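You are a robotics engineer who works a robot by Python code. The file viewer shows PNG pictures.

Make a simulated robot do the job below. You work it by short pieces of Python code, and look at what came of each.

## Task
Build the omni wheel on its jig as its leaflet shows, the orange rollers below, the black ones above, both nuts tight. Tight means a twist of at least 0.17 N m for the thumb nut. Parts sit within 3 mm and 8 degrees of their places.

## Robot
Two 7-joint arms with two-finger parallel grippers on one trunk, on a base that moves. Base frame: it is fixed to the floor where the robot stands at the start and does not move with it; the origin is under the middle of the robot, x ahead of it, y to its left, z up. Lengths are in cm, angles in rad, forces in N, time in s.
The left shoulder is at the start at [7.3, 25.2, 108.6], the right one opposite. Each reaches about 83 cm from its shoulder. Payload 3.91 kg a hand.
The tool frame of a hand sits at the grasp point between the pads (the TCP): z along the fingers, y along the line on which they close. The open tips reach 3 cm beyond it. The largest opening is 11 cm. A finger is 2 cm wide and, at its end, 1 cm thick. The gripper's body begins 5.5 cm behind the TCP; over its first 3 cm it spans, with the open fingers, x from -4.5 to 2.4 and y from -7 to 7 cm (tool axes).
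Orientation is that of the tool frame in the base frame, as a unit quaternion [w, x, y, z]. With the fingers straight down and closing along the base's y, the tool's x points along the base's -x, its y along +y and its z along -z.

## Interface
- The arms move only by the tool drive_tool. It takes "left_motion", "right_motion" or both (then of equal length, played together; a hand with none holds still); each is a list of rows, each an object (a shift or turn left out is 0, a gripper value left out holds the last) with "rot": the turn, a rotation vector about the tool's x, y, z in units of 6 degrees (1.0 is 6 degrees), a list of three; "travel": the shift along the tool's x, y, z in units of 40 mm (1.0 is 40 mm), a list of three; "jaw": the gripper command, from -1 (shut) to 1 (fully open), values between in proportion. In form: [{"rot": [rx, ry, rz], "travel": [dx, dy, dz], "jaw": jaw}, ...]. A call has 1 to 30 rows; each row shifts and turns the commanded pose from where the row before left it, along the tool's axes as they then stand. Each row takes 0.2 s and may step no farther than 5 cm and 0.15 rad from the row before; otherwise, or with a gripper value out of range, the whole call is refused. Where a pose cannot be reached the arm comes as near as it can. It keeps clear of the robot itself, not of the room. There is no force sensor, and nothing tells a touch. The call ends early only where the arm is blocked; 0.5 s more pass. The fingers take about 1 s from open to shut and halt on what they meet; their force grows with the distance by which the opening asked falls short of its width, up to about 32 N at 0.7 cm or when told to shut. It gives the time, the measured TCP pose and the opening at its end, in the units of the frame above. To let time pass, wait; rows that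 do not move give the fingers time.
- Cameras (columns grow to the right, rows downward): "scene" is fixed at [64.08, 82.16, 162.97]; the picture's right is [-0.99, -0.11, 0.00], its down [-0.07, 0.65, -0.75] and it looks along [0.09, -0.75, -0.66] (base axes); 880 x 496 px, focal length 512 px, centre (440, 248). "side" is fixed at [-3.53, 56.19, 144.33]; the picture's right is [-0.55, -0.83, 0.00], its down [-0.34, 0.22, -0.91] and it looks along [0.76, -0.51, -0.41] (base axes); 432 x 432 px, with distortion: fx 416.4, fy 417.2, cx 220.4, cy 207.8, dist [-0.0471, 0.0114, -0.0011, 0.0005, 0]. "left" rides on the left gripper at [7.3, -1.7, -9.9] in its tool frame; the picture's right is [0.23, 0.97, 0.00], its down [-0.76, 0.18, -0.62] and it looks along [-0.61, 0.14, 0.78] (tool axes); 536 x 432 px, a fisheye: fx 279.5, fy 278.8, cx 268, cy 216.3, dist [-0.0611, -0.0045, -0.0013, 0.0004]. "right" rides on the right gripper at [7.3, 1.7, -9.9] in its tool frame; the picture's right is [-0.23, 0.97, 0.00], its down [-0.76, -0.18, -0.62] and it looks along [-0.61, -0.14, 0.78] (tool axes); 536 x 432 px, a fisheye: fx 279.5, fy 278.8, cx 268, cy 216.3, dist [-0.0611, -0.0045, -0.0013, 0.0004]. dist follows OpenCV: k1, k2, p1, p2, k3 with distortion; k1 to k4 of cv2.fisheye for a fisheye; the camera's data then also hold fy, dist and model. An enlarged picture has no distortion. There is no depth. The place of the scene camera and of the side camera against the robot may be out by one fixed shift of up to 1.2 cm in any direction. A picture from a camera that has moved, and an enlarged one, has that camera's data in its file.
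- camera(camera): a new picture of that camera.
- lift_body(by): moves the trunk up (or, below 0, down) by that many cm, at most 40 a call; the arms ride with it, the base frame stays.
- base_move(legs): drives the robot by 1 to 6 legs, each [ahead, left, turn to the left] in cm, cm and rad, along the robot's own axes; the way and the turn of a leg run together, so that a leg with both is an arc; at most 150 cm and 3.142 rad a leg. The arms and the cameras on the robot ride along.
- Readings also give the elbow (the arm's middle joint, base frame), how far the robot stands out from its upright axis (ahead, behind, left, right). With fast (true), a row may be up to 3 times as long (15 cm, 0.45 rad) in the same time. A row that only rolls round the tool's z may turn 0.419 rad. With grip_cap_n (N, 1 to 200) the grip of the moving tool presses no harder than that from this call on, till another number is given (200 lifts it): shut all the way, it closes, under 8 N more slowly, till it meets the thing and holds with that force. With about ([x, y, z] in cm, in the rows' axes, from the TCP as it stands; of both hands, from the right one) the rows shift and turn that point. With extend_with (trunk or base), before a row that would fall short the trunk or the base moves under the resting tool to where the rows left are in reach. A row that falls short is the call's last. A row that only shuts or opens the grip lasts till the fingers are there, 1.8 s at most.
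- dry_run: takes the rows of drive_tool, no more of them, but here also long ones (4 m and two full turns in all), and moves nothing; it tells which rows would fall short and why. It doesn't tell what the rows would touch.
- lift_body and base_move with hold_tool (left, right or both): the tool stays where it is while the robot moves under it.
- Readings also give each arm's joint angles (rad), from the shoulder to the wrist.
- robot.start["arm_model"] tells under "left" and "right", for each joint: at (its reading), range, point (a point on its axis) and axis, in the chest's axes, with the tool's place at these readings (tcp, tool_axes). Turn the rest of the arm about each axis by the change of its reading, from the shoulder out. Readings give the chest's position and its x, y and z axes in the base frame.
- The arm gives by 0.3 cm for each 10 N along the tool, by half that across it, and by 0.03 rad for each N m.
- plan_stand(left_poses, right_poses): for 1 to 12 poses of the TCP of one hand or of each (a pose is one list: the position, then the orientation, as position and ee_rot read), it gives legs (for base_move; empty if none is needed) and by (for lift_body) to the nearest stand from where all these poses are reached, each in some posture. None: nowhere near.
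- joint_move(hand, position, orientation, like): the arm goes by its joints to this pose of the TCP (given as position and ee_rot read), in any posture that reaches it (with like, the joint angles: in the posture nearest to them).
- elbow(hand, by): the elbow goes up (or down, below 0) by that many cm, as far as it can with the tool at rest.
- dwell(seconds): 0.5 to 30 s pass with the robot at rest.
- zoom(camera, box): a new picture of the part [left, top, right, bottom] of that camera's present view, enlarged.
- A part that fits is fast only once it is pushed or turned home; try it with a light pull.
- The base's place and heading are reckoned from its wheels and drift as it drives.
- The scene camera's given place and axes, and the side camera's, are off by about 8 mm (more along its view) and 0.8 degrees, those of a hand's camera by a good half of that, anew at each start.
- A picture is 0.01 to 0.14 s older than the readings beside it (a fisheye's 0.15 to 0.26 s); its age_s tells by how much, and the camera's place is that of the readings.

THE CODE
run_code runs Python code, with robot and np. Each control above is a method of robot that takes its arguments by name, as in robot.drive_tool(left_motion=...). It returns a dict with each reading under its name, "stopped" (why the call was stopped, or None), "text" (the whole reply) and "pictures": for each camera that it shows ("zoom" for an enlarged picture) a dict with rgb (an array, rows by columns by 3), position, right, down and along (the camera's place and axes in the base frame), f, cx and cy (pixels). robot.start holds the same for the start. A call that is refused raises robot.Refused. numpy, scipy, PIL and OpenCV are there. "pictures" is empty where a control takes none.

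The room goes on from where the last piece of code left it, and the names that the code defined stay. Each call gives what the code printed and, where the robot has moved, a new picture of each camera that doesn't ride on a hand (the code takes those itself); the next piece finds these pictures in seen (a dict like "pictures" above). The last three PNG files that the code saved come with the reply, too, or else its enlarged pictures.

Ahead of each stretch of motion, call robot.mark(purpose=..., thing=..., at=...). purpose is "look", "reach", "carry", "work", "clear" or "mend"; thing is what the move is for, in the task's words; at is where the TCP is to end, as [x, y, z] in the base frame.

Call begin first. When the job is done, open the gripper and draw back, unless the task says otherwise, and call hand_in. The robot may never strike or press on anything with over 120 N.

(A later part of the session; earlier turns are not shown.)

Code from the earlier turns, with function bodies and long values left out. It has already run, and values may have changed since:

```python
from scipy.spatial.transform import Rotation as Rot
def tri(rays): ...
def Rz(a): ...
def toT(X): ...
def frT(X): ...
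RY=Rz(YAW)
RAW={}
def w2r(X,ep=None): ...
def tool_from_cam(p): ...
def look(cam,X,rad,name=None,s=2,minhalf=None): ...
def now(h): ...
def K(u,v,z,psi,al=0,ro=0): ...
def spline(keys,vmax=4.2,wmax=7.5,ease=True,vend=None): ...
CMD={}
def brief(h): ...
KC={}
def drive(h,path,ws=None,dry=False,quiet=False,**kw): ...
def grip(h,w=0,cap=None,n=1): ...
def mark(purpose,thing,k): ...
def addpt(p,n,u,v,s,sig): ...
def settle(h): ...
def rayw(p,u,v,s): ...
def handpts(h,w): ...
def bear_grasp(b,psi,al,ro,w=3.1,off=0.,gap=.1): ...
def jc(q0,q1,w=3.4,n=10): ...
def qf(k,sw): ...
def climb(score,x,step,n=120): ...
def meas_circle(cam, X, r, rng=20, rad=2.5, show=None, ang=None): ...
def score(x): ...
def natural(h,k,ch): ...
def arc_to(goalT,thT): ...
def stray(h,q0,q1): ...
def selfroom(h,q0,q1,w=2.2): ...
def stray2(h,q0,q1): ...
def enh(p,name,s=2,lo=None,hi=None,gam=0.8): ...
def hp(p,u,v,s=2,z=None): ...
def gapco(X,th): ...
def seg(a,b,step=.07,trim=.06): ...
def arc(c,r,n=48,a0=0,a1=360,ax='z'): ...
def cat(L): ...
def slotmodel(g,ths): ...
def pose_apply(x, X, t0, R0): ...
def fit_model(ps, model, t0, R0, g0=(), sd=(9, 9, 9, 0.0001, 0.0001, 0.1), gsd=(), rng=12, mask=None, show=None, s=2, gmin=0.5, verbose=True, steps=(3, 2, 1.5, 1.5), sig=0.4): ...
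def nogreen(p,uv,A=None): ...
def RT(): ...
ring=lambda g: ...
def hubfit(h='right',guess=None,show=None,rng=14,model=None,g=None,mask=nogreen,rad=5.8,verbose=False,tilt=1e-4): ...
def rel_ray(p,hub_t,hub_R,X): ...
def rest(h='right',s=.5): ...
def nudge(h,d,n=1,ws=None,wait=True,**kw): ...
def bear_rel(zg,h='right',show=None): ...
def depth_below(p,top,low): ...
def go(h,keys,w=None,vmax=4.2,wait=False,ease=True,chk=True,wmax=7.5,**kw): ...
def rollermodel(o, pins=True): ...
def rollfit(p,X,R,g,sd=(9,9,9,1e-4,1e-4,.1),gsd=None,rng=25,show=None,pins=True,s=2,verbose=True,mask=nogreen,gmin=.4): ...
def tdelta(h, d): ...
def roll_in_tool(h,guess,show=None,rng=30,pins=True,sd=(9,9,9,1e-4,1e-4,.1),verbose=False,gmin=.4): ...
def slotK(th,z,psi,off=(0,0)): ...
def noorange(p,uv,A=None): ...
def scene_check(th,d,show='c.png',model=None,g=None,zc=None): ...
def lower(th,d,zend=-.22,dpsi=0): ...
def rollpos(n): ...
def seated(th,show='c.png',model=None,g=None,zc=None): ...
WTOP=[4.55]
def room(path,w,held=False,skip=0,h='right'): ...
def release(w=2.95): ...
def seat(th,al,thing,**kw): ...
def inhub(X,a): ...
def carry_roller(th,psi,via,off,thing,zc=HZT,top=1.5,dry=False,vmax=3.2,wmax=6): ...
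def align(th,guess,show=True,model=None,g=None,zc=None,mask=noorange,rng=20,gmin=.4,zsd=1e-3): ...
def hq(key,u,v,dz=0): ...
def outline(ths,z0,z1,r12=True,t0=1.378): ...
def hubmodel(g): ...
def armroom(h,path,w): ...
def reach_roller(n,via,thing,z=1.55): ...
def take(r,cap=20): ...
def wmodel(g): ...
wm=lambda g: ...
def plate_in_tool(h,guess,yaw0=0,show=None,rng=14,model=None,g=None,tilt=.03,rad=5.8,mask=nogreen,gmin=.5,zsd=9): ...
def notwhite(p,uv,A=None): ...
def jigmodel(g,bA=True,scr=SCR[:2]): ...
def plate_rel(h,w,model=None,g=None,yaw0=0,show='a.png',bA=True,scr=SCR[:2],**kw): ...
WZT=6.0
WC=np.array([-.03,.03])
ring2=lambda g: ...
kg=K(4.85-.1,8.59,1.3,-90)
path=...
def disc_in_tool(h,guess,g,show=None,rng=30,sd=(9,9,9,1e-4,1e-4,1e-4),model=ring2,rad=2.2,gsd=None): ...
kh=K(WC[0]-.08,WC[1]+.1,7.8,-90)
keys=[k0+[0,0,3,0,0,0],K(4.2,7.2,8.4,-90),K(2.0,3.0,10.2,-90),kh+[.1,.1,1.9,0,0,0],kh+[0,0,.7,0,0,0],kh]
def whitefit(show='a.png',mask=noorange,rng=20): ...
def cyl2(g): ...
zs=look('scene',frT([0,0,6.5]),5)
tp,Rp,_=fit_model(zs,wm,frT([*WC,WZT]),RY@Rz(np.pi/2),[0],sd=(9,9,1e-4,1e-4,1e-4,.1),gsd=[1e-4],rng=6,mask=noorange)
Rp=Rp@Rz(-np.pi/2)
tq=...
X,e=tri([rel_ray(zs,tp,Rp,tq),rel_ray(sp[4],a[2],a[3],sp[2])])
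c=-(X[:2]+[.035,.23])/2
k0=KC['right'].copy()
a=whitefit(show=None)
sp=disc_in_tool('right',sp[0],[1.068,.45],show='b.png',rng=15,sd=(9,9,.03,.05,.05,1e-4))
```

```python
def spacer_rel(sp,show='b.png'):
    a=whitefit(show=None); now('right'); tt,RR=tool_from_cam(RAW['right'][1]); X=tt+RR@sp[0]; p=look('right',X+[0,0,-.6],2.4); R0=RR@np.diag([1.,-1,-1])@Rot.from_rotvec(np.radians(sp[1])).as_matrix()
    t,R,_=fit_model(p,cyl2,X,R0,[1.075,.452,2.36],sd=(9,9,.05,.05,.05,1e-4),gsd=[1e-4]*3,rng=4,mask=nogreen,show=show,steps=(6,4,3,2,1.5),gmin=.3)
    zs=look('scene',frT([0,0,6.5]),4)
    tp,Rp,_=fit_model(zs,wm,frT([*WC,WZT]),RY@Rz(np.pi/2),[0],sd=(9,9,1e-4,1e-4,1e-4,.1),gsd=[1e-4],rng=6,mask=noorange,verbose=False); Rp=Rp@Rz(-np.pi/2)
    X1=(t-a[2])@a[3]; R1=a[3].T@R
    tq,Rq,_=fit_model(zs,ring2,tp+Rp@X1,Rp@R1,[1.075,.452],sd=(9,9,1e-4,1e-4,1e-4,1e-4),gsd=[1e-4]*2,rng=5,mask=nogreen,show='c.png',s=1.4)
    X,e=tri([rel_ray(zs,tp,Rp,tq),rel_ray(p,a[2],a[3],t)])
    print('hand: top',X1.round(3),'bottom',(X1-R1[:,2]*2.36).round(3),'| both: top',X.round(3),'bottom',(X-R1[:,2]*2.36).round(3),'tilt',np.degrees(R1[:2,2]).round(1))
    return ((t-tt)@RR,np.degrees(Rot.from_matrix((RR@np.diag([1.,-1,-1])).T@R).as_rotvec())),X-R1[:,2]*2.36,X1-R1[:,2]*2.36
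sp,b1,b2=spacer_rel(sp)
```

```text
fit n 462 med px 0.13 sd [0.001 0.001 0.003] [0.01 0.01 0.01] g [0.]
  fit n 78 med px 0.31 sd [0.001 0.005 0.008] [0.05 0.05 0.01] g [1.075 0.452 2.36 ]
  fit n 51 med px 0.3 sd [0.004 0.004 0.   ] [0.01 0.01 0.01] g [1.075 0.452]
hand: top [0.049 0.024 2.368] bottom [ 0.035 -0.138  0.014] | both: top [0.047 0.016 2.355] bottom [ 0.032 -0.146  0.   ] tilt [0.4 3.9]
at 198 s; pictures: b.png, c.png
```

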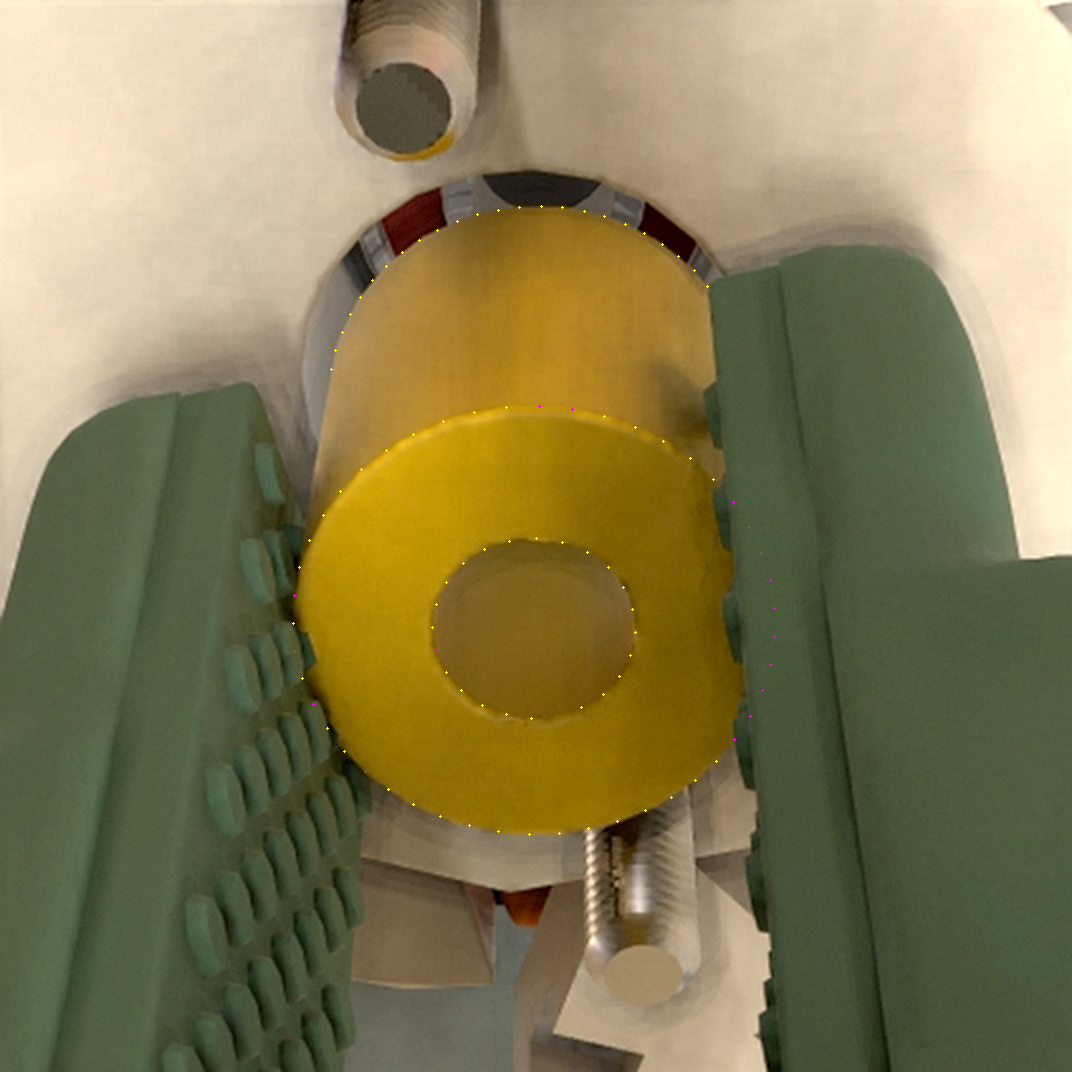

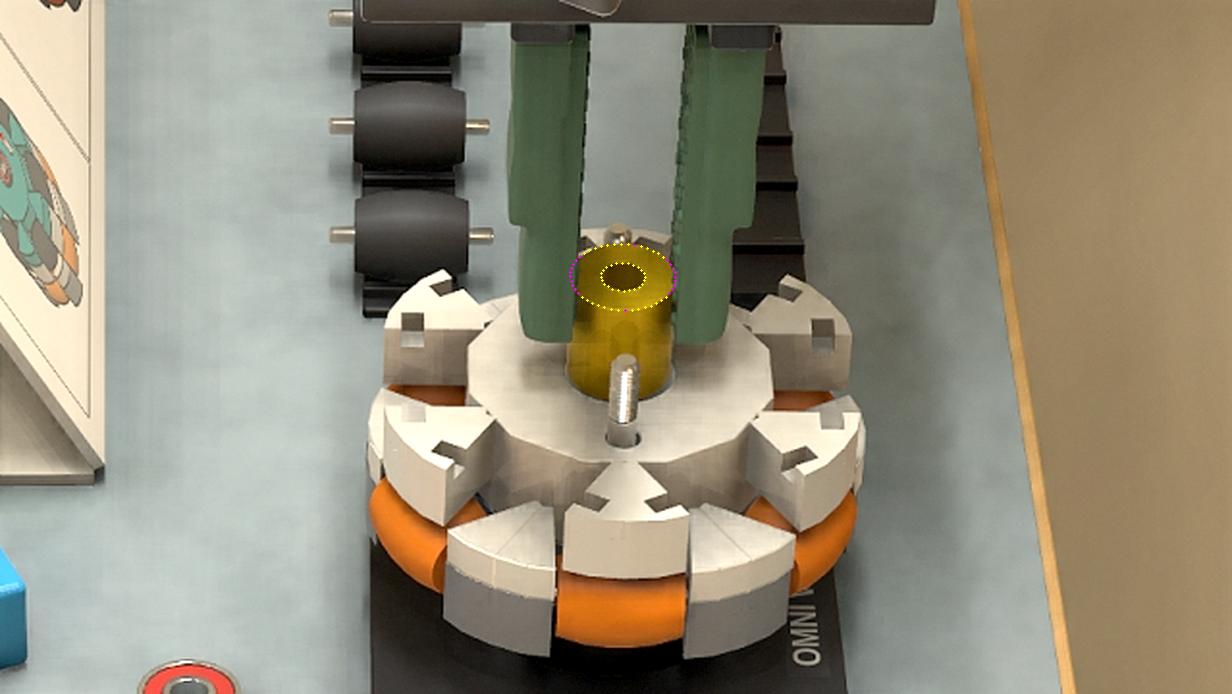

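```python
mark('mend','yellow spacer',K(0,0,6.2,-90)); k0=KC['right'].copy()
drive('right',np.array([k0+[0,0,.42,0,0,0],k0+[-.05,.2,.42,0,0,0],k0+[-.05,.2,.3,0,0,0],k0+[-.05,.2,.1,0,0,0]]),quiet=True); rest(); brief('right')
sp,b1,b2=spacer_rel(sp)
```

```text
t=199.4 stopped=None k=[ -0.21  -0.13   7.31 -89.91  -0.01   0.18] w=1.96 sw=-85 q=[ 1.82  0.52 -1.74  2.04 -1.7   1.42 -0.39] chest=[ 34.4   0.8 122.2] err=[-0.01 -0.26  0.16] [-0.01  0.18  0.09]
  fit n 449 med px 0.14 sd [0.001 0.001 0.003] [0.01 0.01 0.01] g [0.]
  fit n 58 med px 0.33 sd [0.001 0.006 0.009] [0.1  0.09 0.01] g [1.075 0.452 2.36 ]
  fit n 54 med px 0.29 sd [0.004 0.004 0.   ] [0.01 0.01 0.01] g [1.075 0.452]
hand: top [-0.078  0.217  2.109] bottom [-0.102  0.042 -0.244] | both: top [-0.074  0.221  2.114] bottom [-0.098  0.045 -0.239] tilt [0.6 4.3]
at 199 s; pictures: scene, side, b.png, c.png
```

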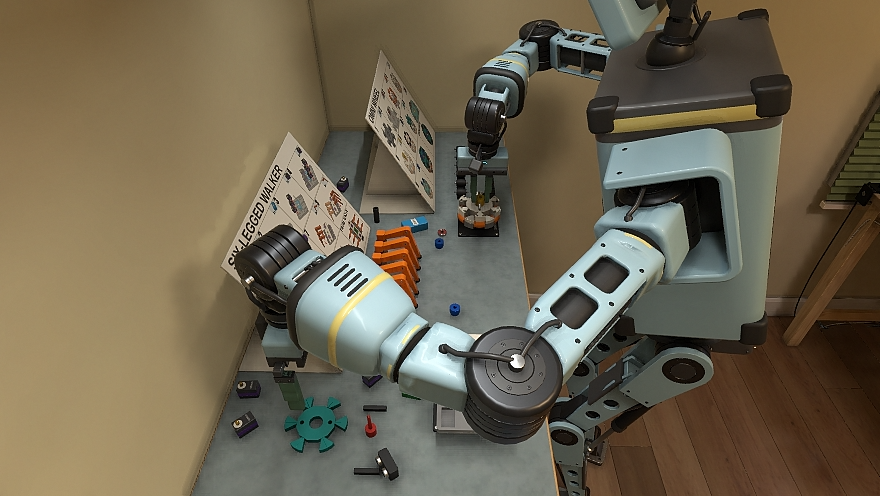

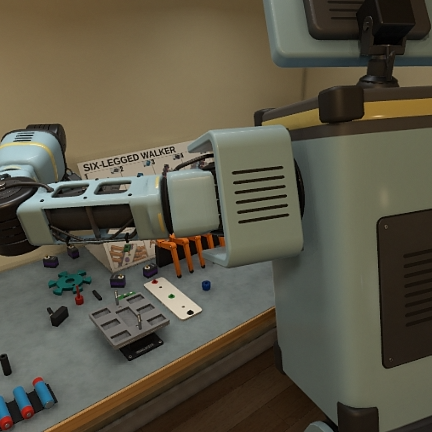

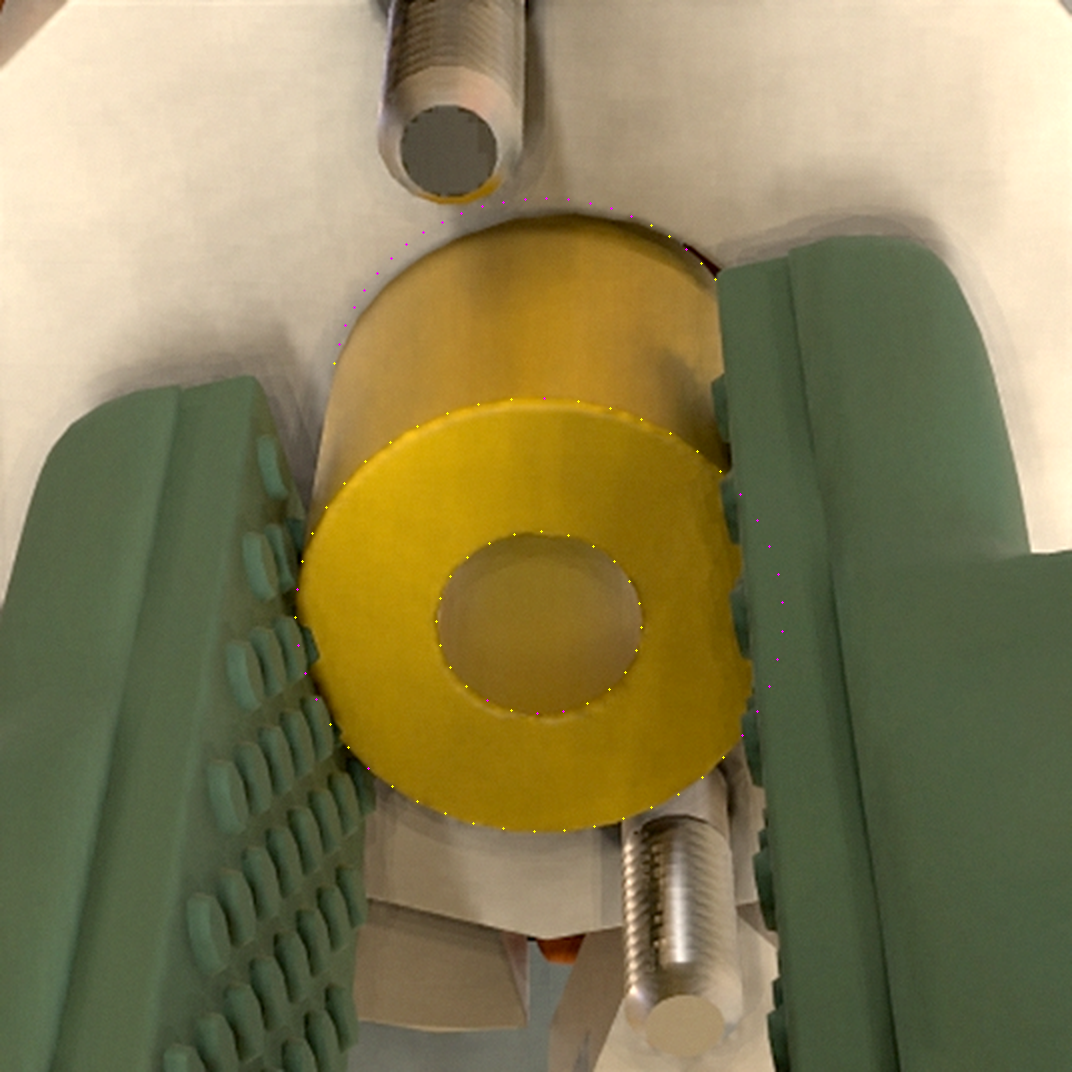

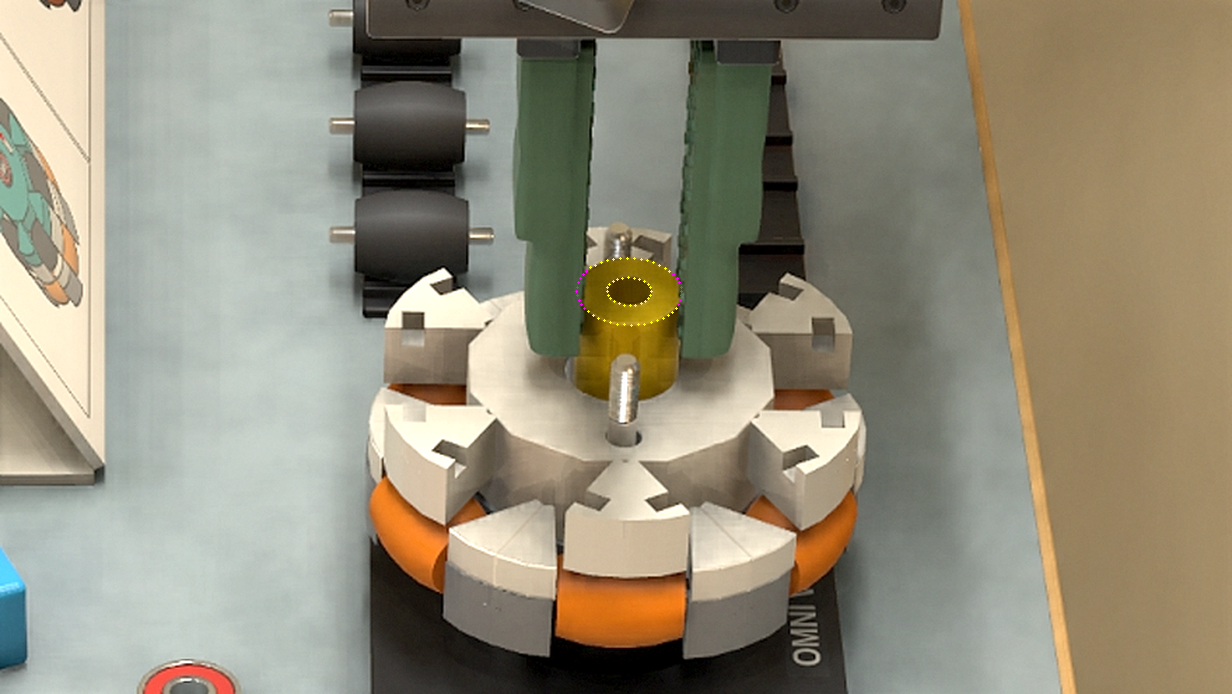

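```python
mark('work','yellow spacer',K(0,0,6.2,-90)); k0=KC['right'].copy()
drive('right',np.array([k0+np.array([.07,-.13,-.9,0,0,0])*f for f in(.35,.7,1)]),quiet=True); rest(); brief('right')
sp,b1,b2=spacer_rel(sp)
```

```text
t=200.9 stopped=None k=[ -0.03  -0.25   6.31 -89.92  -0.02   0.16] w=1.96 sw=-86 q=[ 1.8   0.52 -1.75  2.02 -1.72  1.4  -0.4 ] chest=[ 34.4   0.8 122.2] err=[ 0.1  -0.26  0.06] [-0.02  0.16  0.08]
  fit n 466 med px 0.13 sd [0.001 0.001 0.002] [0.01 0.01 0.01] g [0.]
  fit n 55 med px 0.32 sd [0.001 0.007 0.011] [0.13 0.17 0.01] g [1.075 0.452 2.36 ]
  fit n 47 med px 0.19 sd [0.004 0.004 0.   ] [0.01 0.01 0.01] g [1.075 0.452]
hand: top [0.    0.067 1.132] bottom [-0.024 -0.116 -1.221] | both: top [0.005 0.078 1.149] bottom [-0.02  -0.105 -1.204] tilt [0.6 4.4]
at 201 s; pictures: scene, side, b.png, c.png
```

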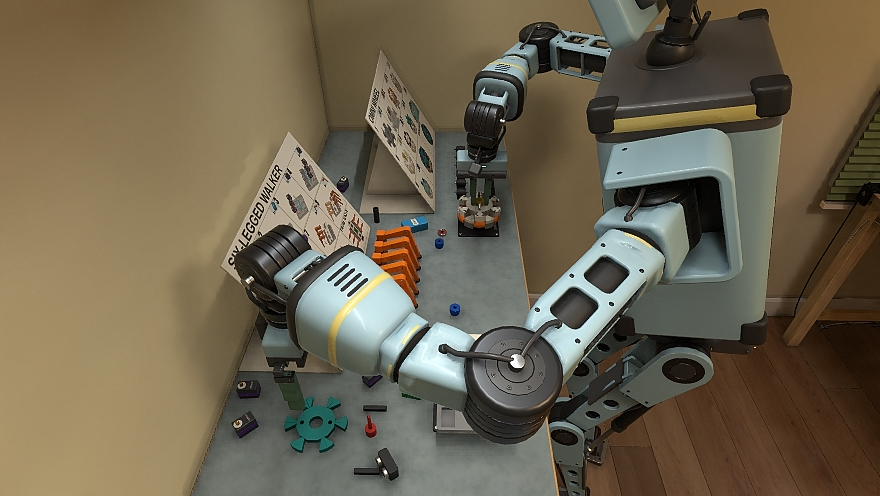

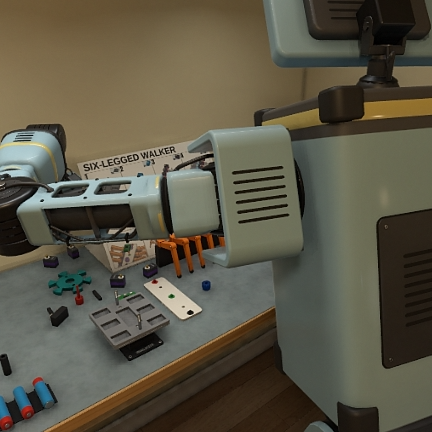

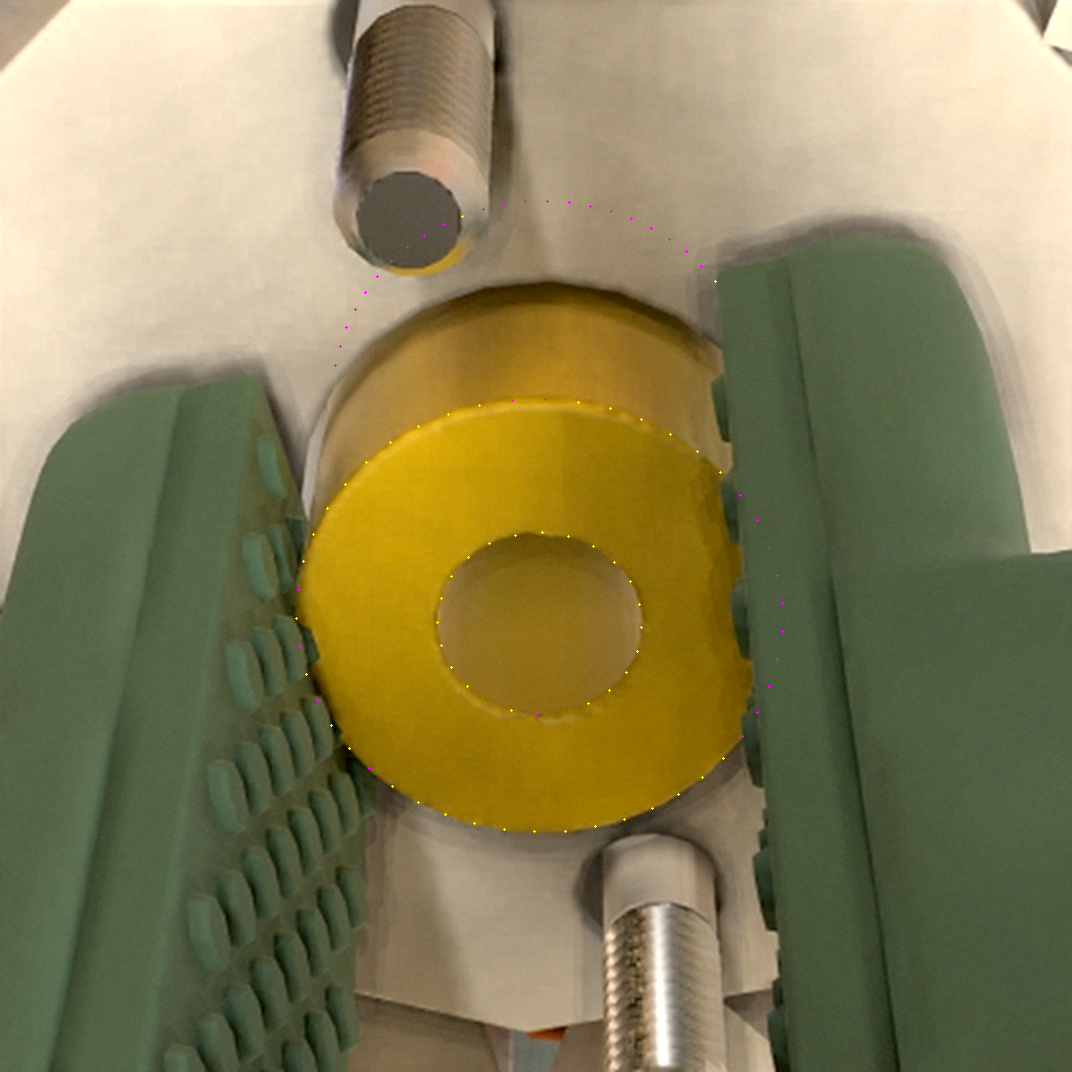

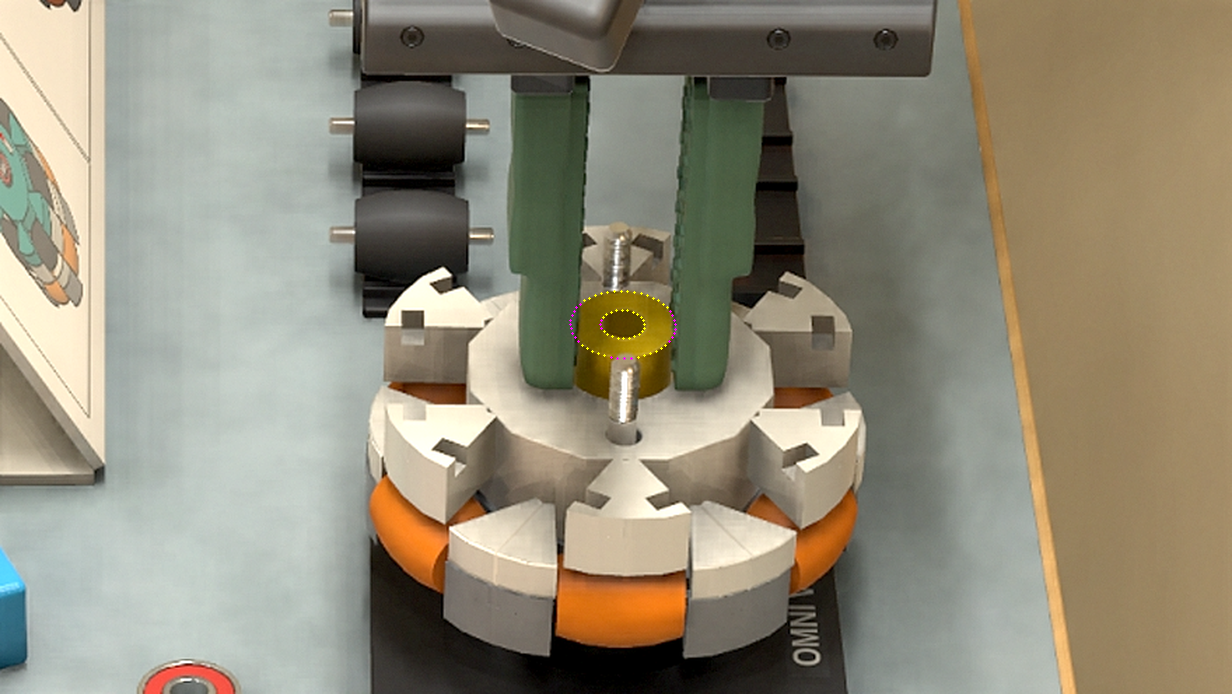

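```python
mark('clear','yellow spacer',KC['right']); grip('right',3.1); rest()
sp,b1,b2=spacer_rel((np.array([-.1,0,3.15]),np.zeros(3)))
```

```text
t=201.4 stopped=None k=[ -0.04  -0.24   6.32 -89.91  -0.02   0.16] w=3.16 sw=-86 q=[ 1.8   0.52 -1.75  2.02 -1.72  1.4  -0.4 ] chest=[ 34.4   0.8 122.2] err=[ 0.09 -0.25  0.07] [-0.02  0.16  0.09]
  fit n 476 med px 0.16 sd [0.001 0.001 0.002] [0.01 0.01 0.01] g [0.]
  fit n 20 med px 0.43 sd [0.003 0.012 0.028] [0.41 0.55 0.01] g [1.075 0.452 2.36 ]
  fit n 29 med px 0.35 sd [0.006 0.006 0.   ] [0.01 0.01 0.01] g [1.075 0.452]
hand: top [-0.005  0.123  0.064] bottom [-0.029  0.13  -2.296] | both: top [-0.022  0.075 -0.021] bottom [-0.047  0.081 -2.381] tilt [ 0.6 -0.2]
at 202 s; pictures: scene, side, b.png, c.png
```

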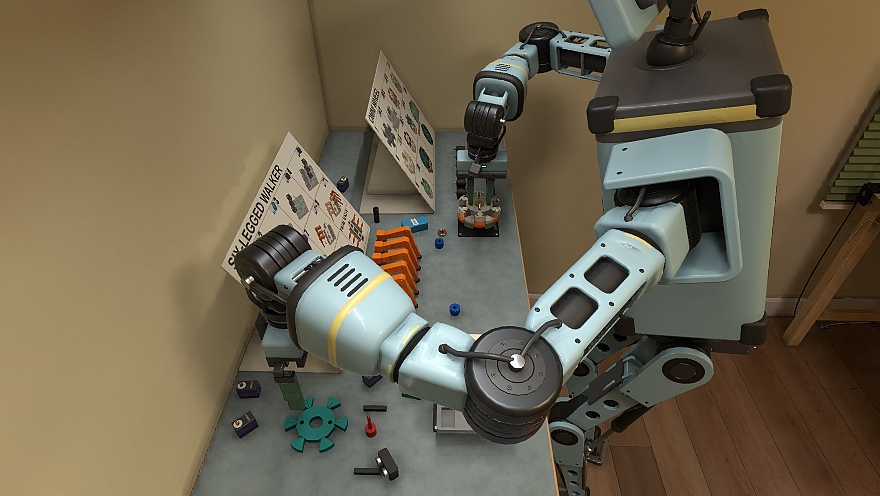

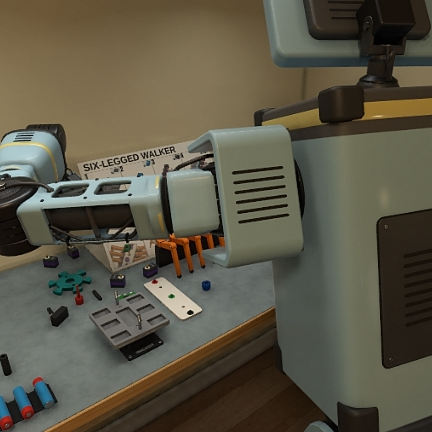

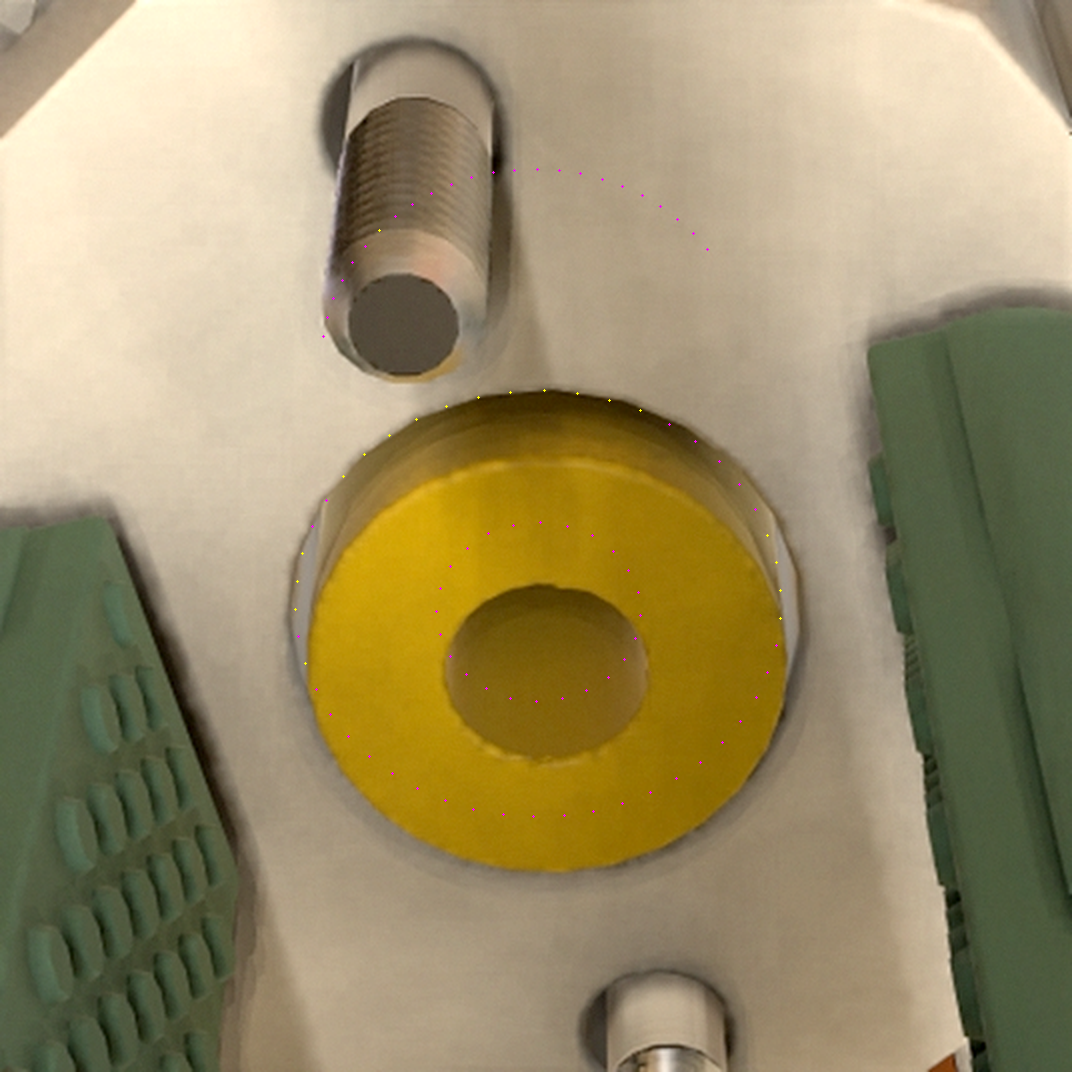

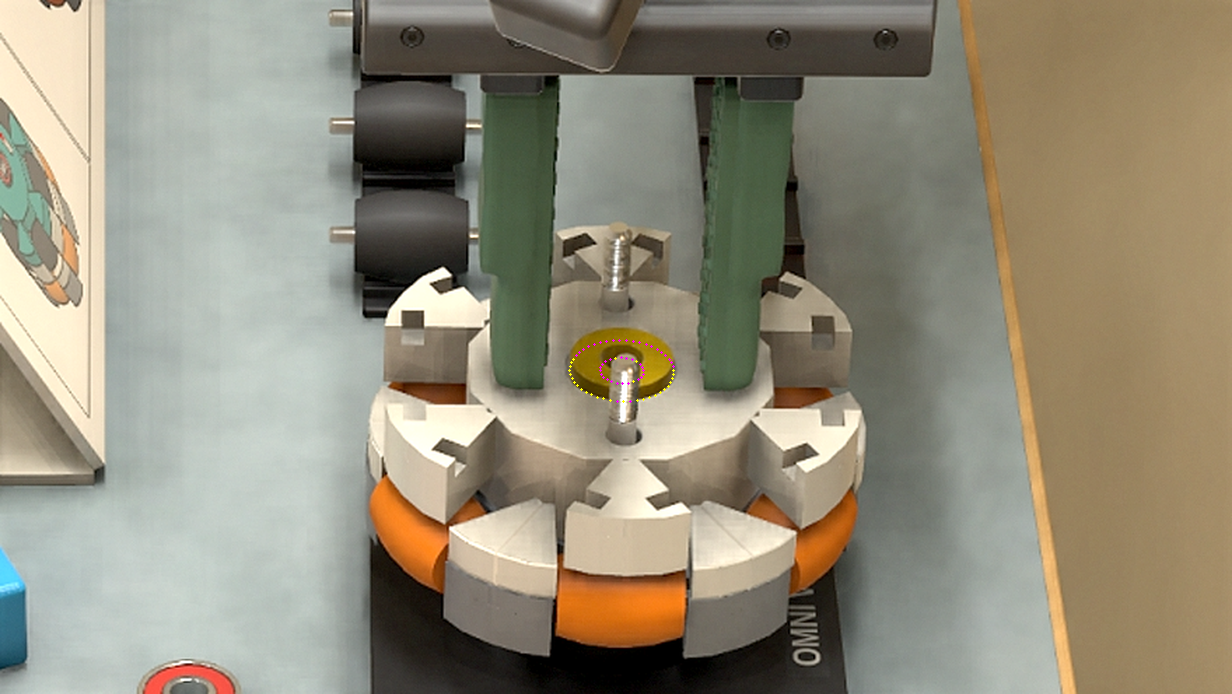

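```python
rest(s=.7)
sp=disc_in_tool('right',[-.15,0,2.9],[1.075,.452],show='a.png',rng=40,sd=(9,9,.3,.05,.05,1e-4)); print(sp[0].round(3),sp[1].round(1))
sp,b1,b2=spacer_rel(sp)
```

```text
fit n 61 med px 0.3 sd [0.001 0.008 0.014] [0.18 0.17 0.01] g [1.075 0.452]
[-0.316 -0.017  3.075] [-0.3 -0.5  0. ]
  fit n 475 med px 0.15 sd [0.001 0.001 0.002] [0.01 0.01 0.01] g [0.]
  fit n 70 med px 0.27 sd [0.001 0.006 0.01 ] [0.11 0.16 0.01] g [1.075 0.452 2.36 ]
  fit n 65 med px 0.24 sd [0.003 0.004 0.   ] [0.01 0.01 0.01] g [1.075 0.452]
hand: top [-0.027 -0.155  0.121] bottom [-0.033 -0.14  -2.239] | both: top [-0.019 -0.136  0.152] bottom [-0.025 -0.122 -2.208] tilt [ 0.1 -0.3]
at 203 s; pictures: scene, side, a.png, b.png, c.png
```

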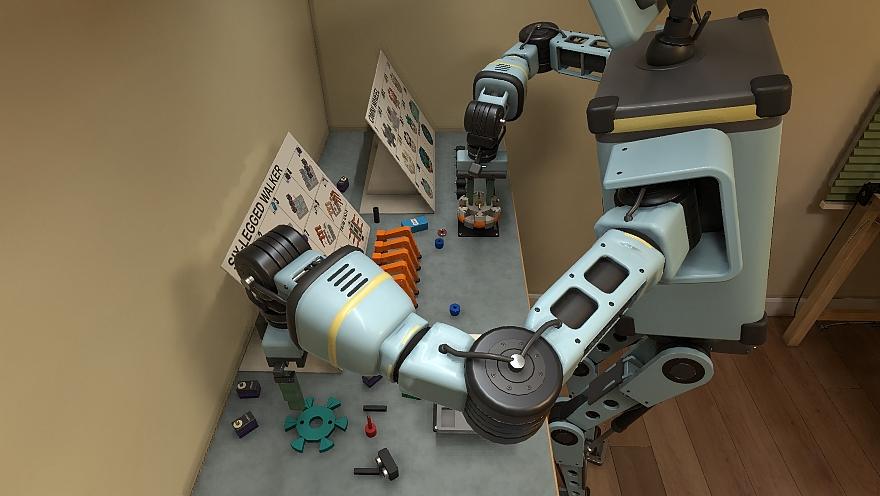

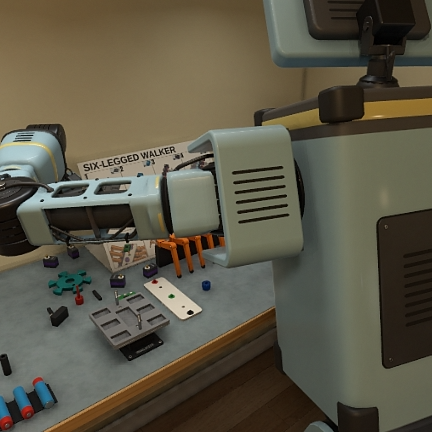

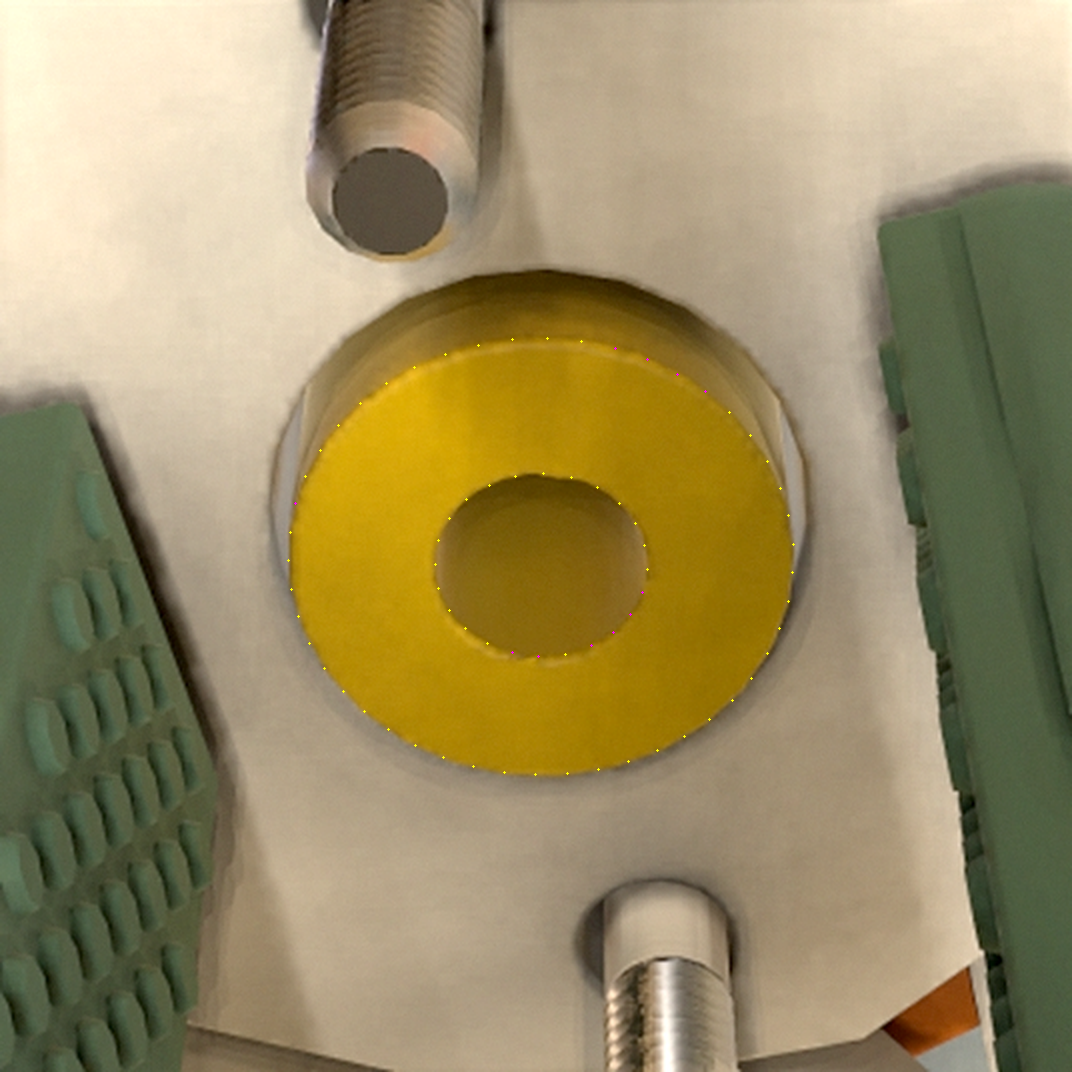

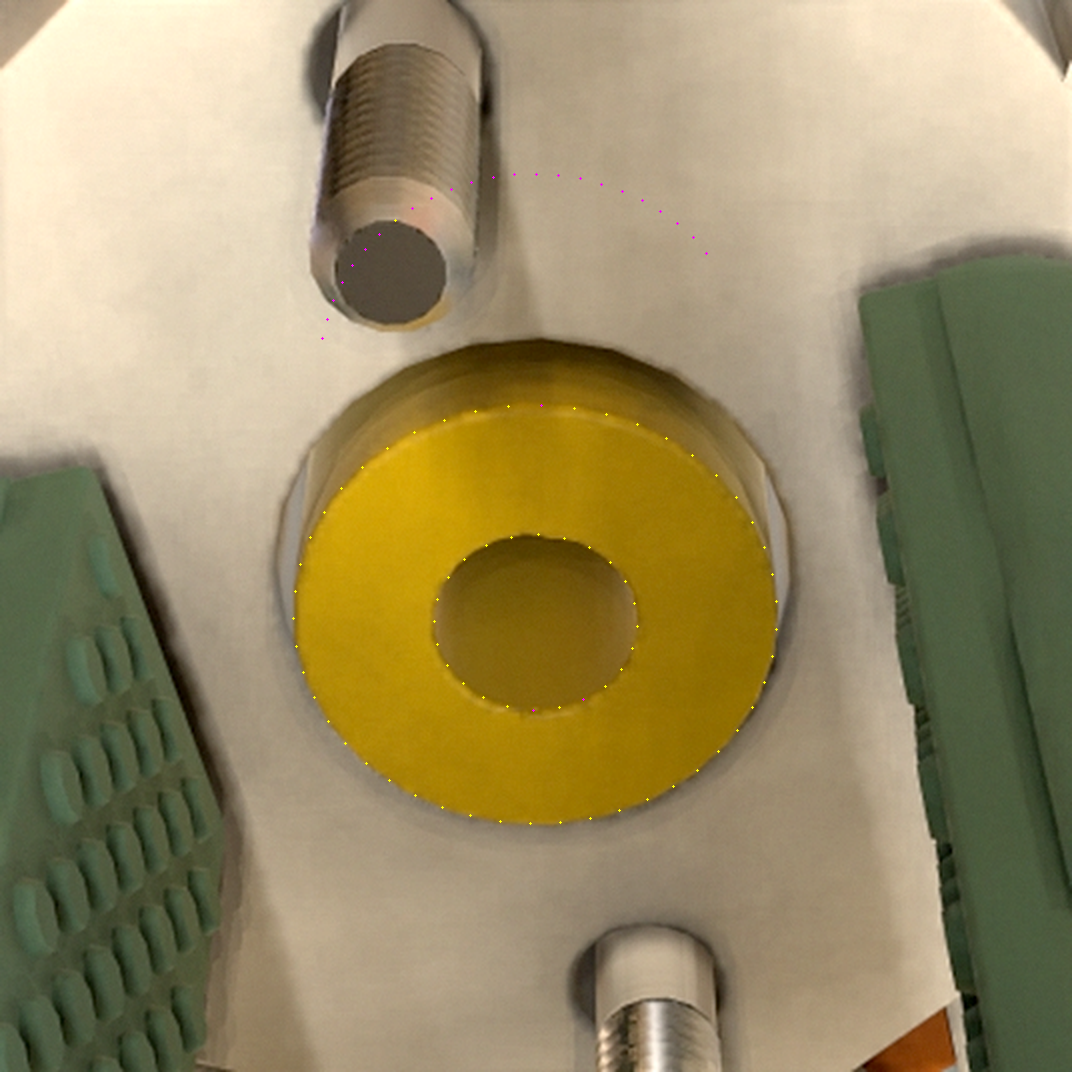

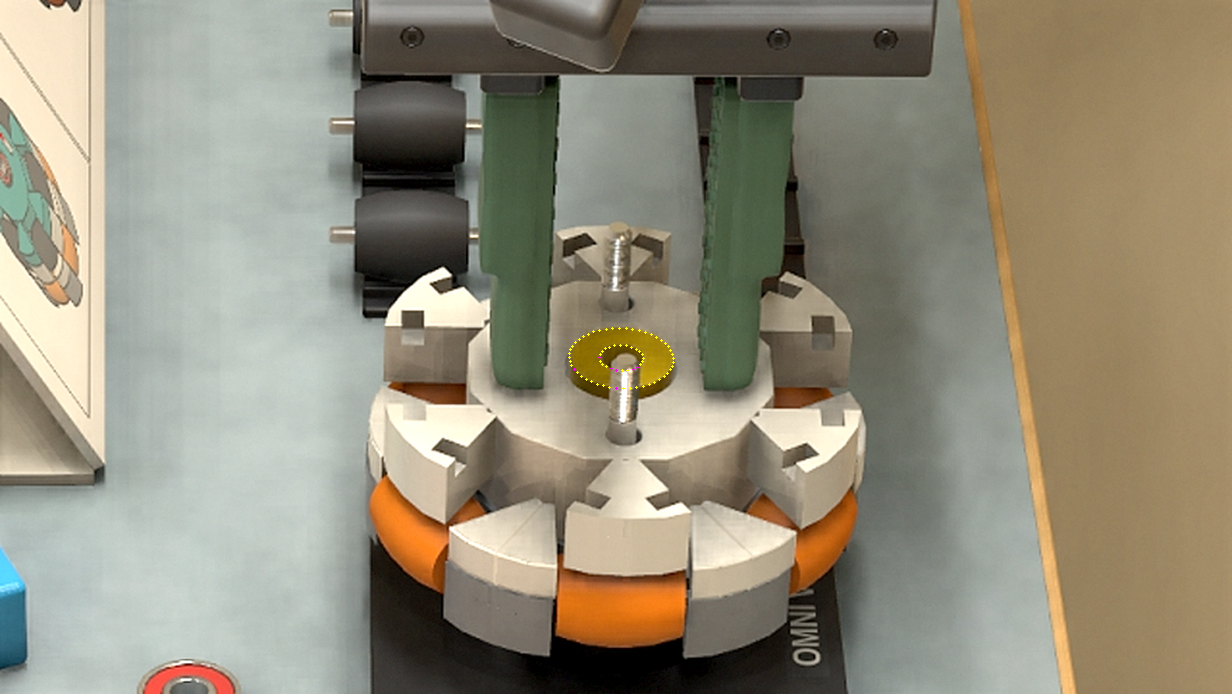

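```python
mark('work','yellow spacer',K(0,0,6.1,-90)); k0=KC['right'].copy()
drive('right',np.array([k0+[0,-.15,.2,0,0,0]]),quiet=True); grip('right',.4)
drive('right',np.array([k0+[0,-.2,-.1,0,0,0],k0+[0,-.2,-.28,0,0,0],k0+[0,-.2,-.28,0,0,0],k0+[0,-.08,-.28,0,0,0],k0+[0,-.08,-.28,0,0,0],k0+[0,-.08,.3,0,0,0]]),quiet=True)
grip('right',3.3); rest()
sp=disc_in_tool('right',[-.15,0,3.37],[1.075,.452],rng=40,sd=(9,9,.3,.05,.05,1e-4)); print(sp[0].round(3),sp[1].round(1))
sp,b1,b2=spacer_rel(sp)
```

```text
t=204.7 stopped=None k=[ -0.03  -0.37   6.43 -89.95  -0.04   0.17] w=0.71 sw=-85 q=[ 1.8   0.53 -1.75  2.03 -1.71  1.41 -0.4 ] chest=[ 34.4   0.8 122.2] err=[ 0.1  -0.22 -0.02] [-0.04  0.17  0.05]
t=207.1 stopped=None k=[ -0.03  -0.31   6.57 -89.89   0.     0.19] w=3.33 sw=-86 q=[ 1.8   0.53 -1.75  2.02 -1.71  1.41 -0.4 ] chest=[ 34.4   0.8 122.2] err=[ 0.1  -0.24  0.02] [0.   0.19 0.11]
  fit n 64 med px 0.23 sd [0.001 0.007 0.013] [0.17 0.18 0.01] g [1.075 0.452]
[-0.053 -0.019  3.305] [-0.4 -0.2  0. ]
  fit n 481 med px 0.15 sd [0.001 0.001 0.002] [0.01 0.01 0.01] g [0.]
  fit n 76 med px 0.28 sd [0.001 0.006 0.01 ] [0.12 0.15 0.01] g [1.075 0.452 2.36 ]
  fit n 62 med px 0.28 sd [0.003 0.004 0.   ] [0.01 0.01 0.01] g [1.075 0.452]
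hand: top [ 0.006 -0.009  0.125] bottom [ 0.005 -0.004 -2.235] | both: top [0.01  0.005 0.15 ] bottom [ 0.009  0.009 -2.21 ] tilt [ 0.  -0.1]
at 208 s; pictures: scene, side, b.png, c.png
```

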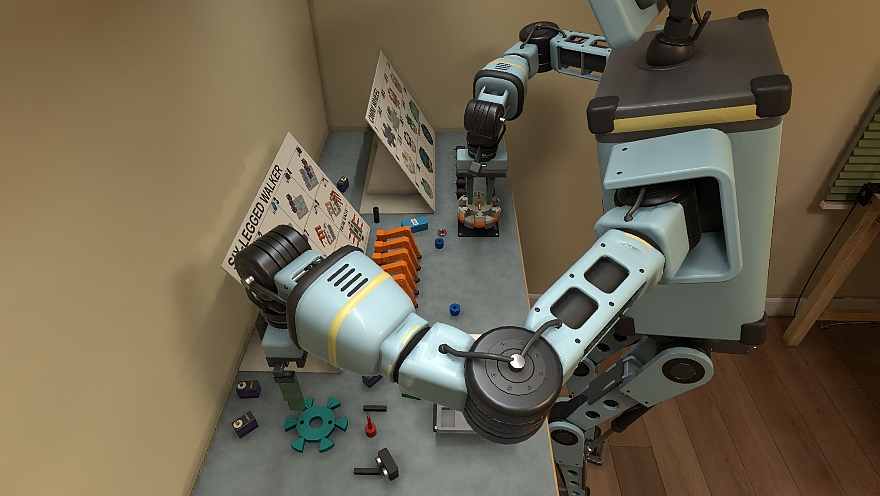

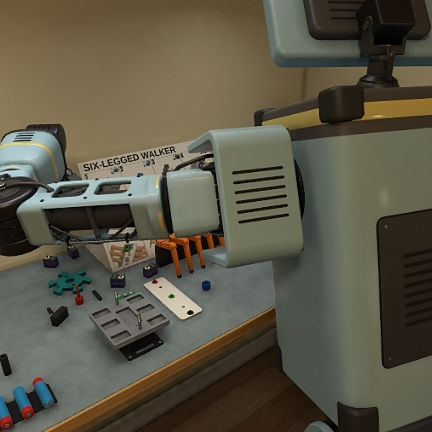

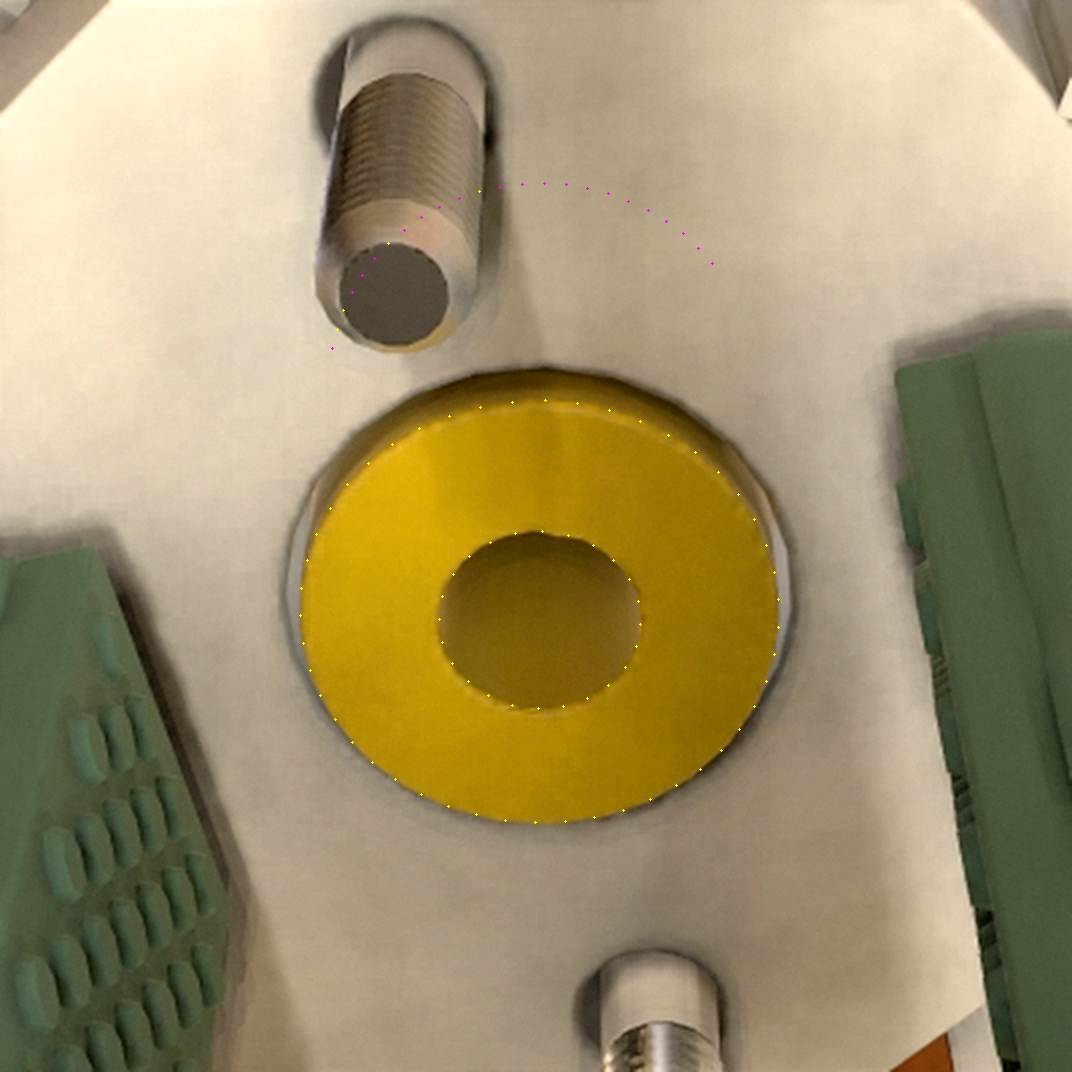

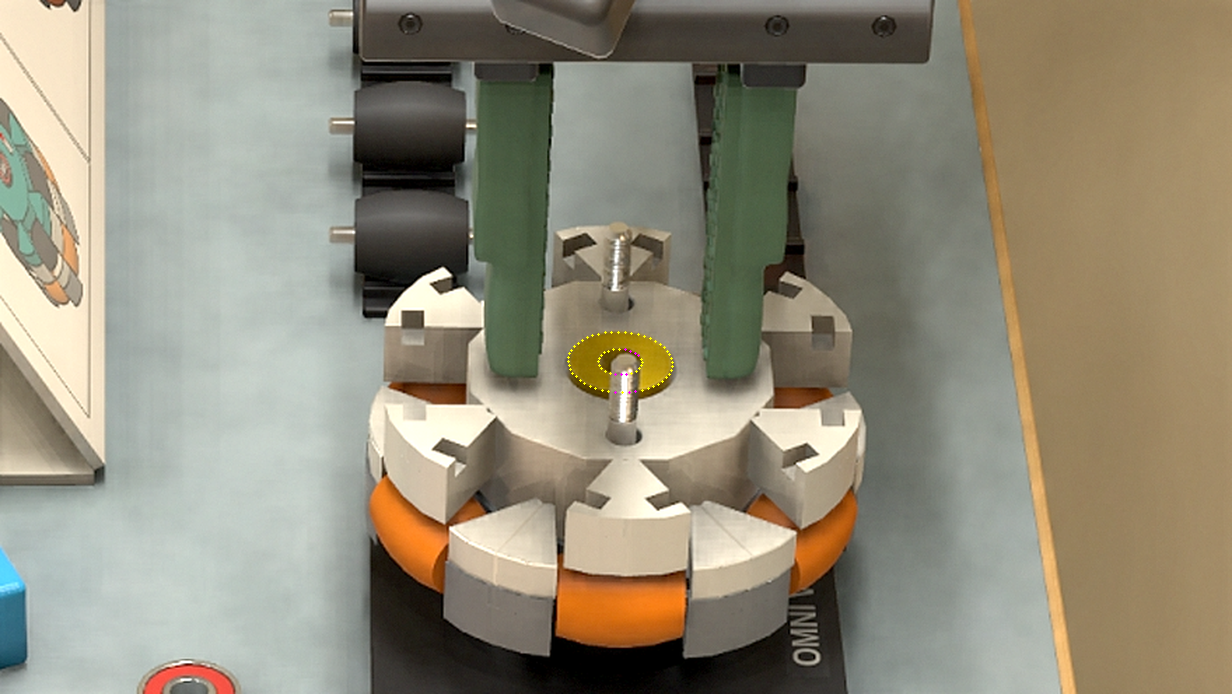

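```python
k0=KC['right'].copy(); WTOP[0]=6.05
r=reach_roller('b0',[k0+[0,-1,.8,0,0,0],K(k0[0]+.1,-4.6,7.6,-90),K(2.2,-9.3,6.6,-90)],'black roller',1.53)
```

```text
room (1.33, 1.35, 4.2) {'leaf': 5.1, 'table': 4.2}
t=209.9 stopped=None k=[  3.95 -12.19   1.59 -89.87  -0.07   0.11] w=3.4 sw=-83 q=[ 1.73  0.7  -1.79  1.78 -1.74  1.3  -0.8 ] chest=[ 34.2   0.8 122.3] err=[ 0.1  -0.22  0.06] [-0.07  0.11  0.13]
  fit n 103 med px 0.25 sd [0.001 0.004 0.007] [0.01 0.01 0.06] g [1.048 0.8   1.3   0.2   1.85 ]
roller in tool [0.038 0.038 3.349] [-0.21  0.  ]
at 210 s; pictures: scene, side, b.png
```

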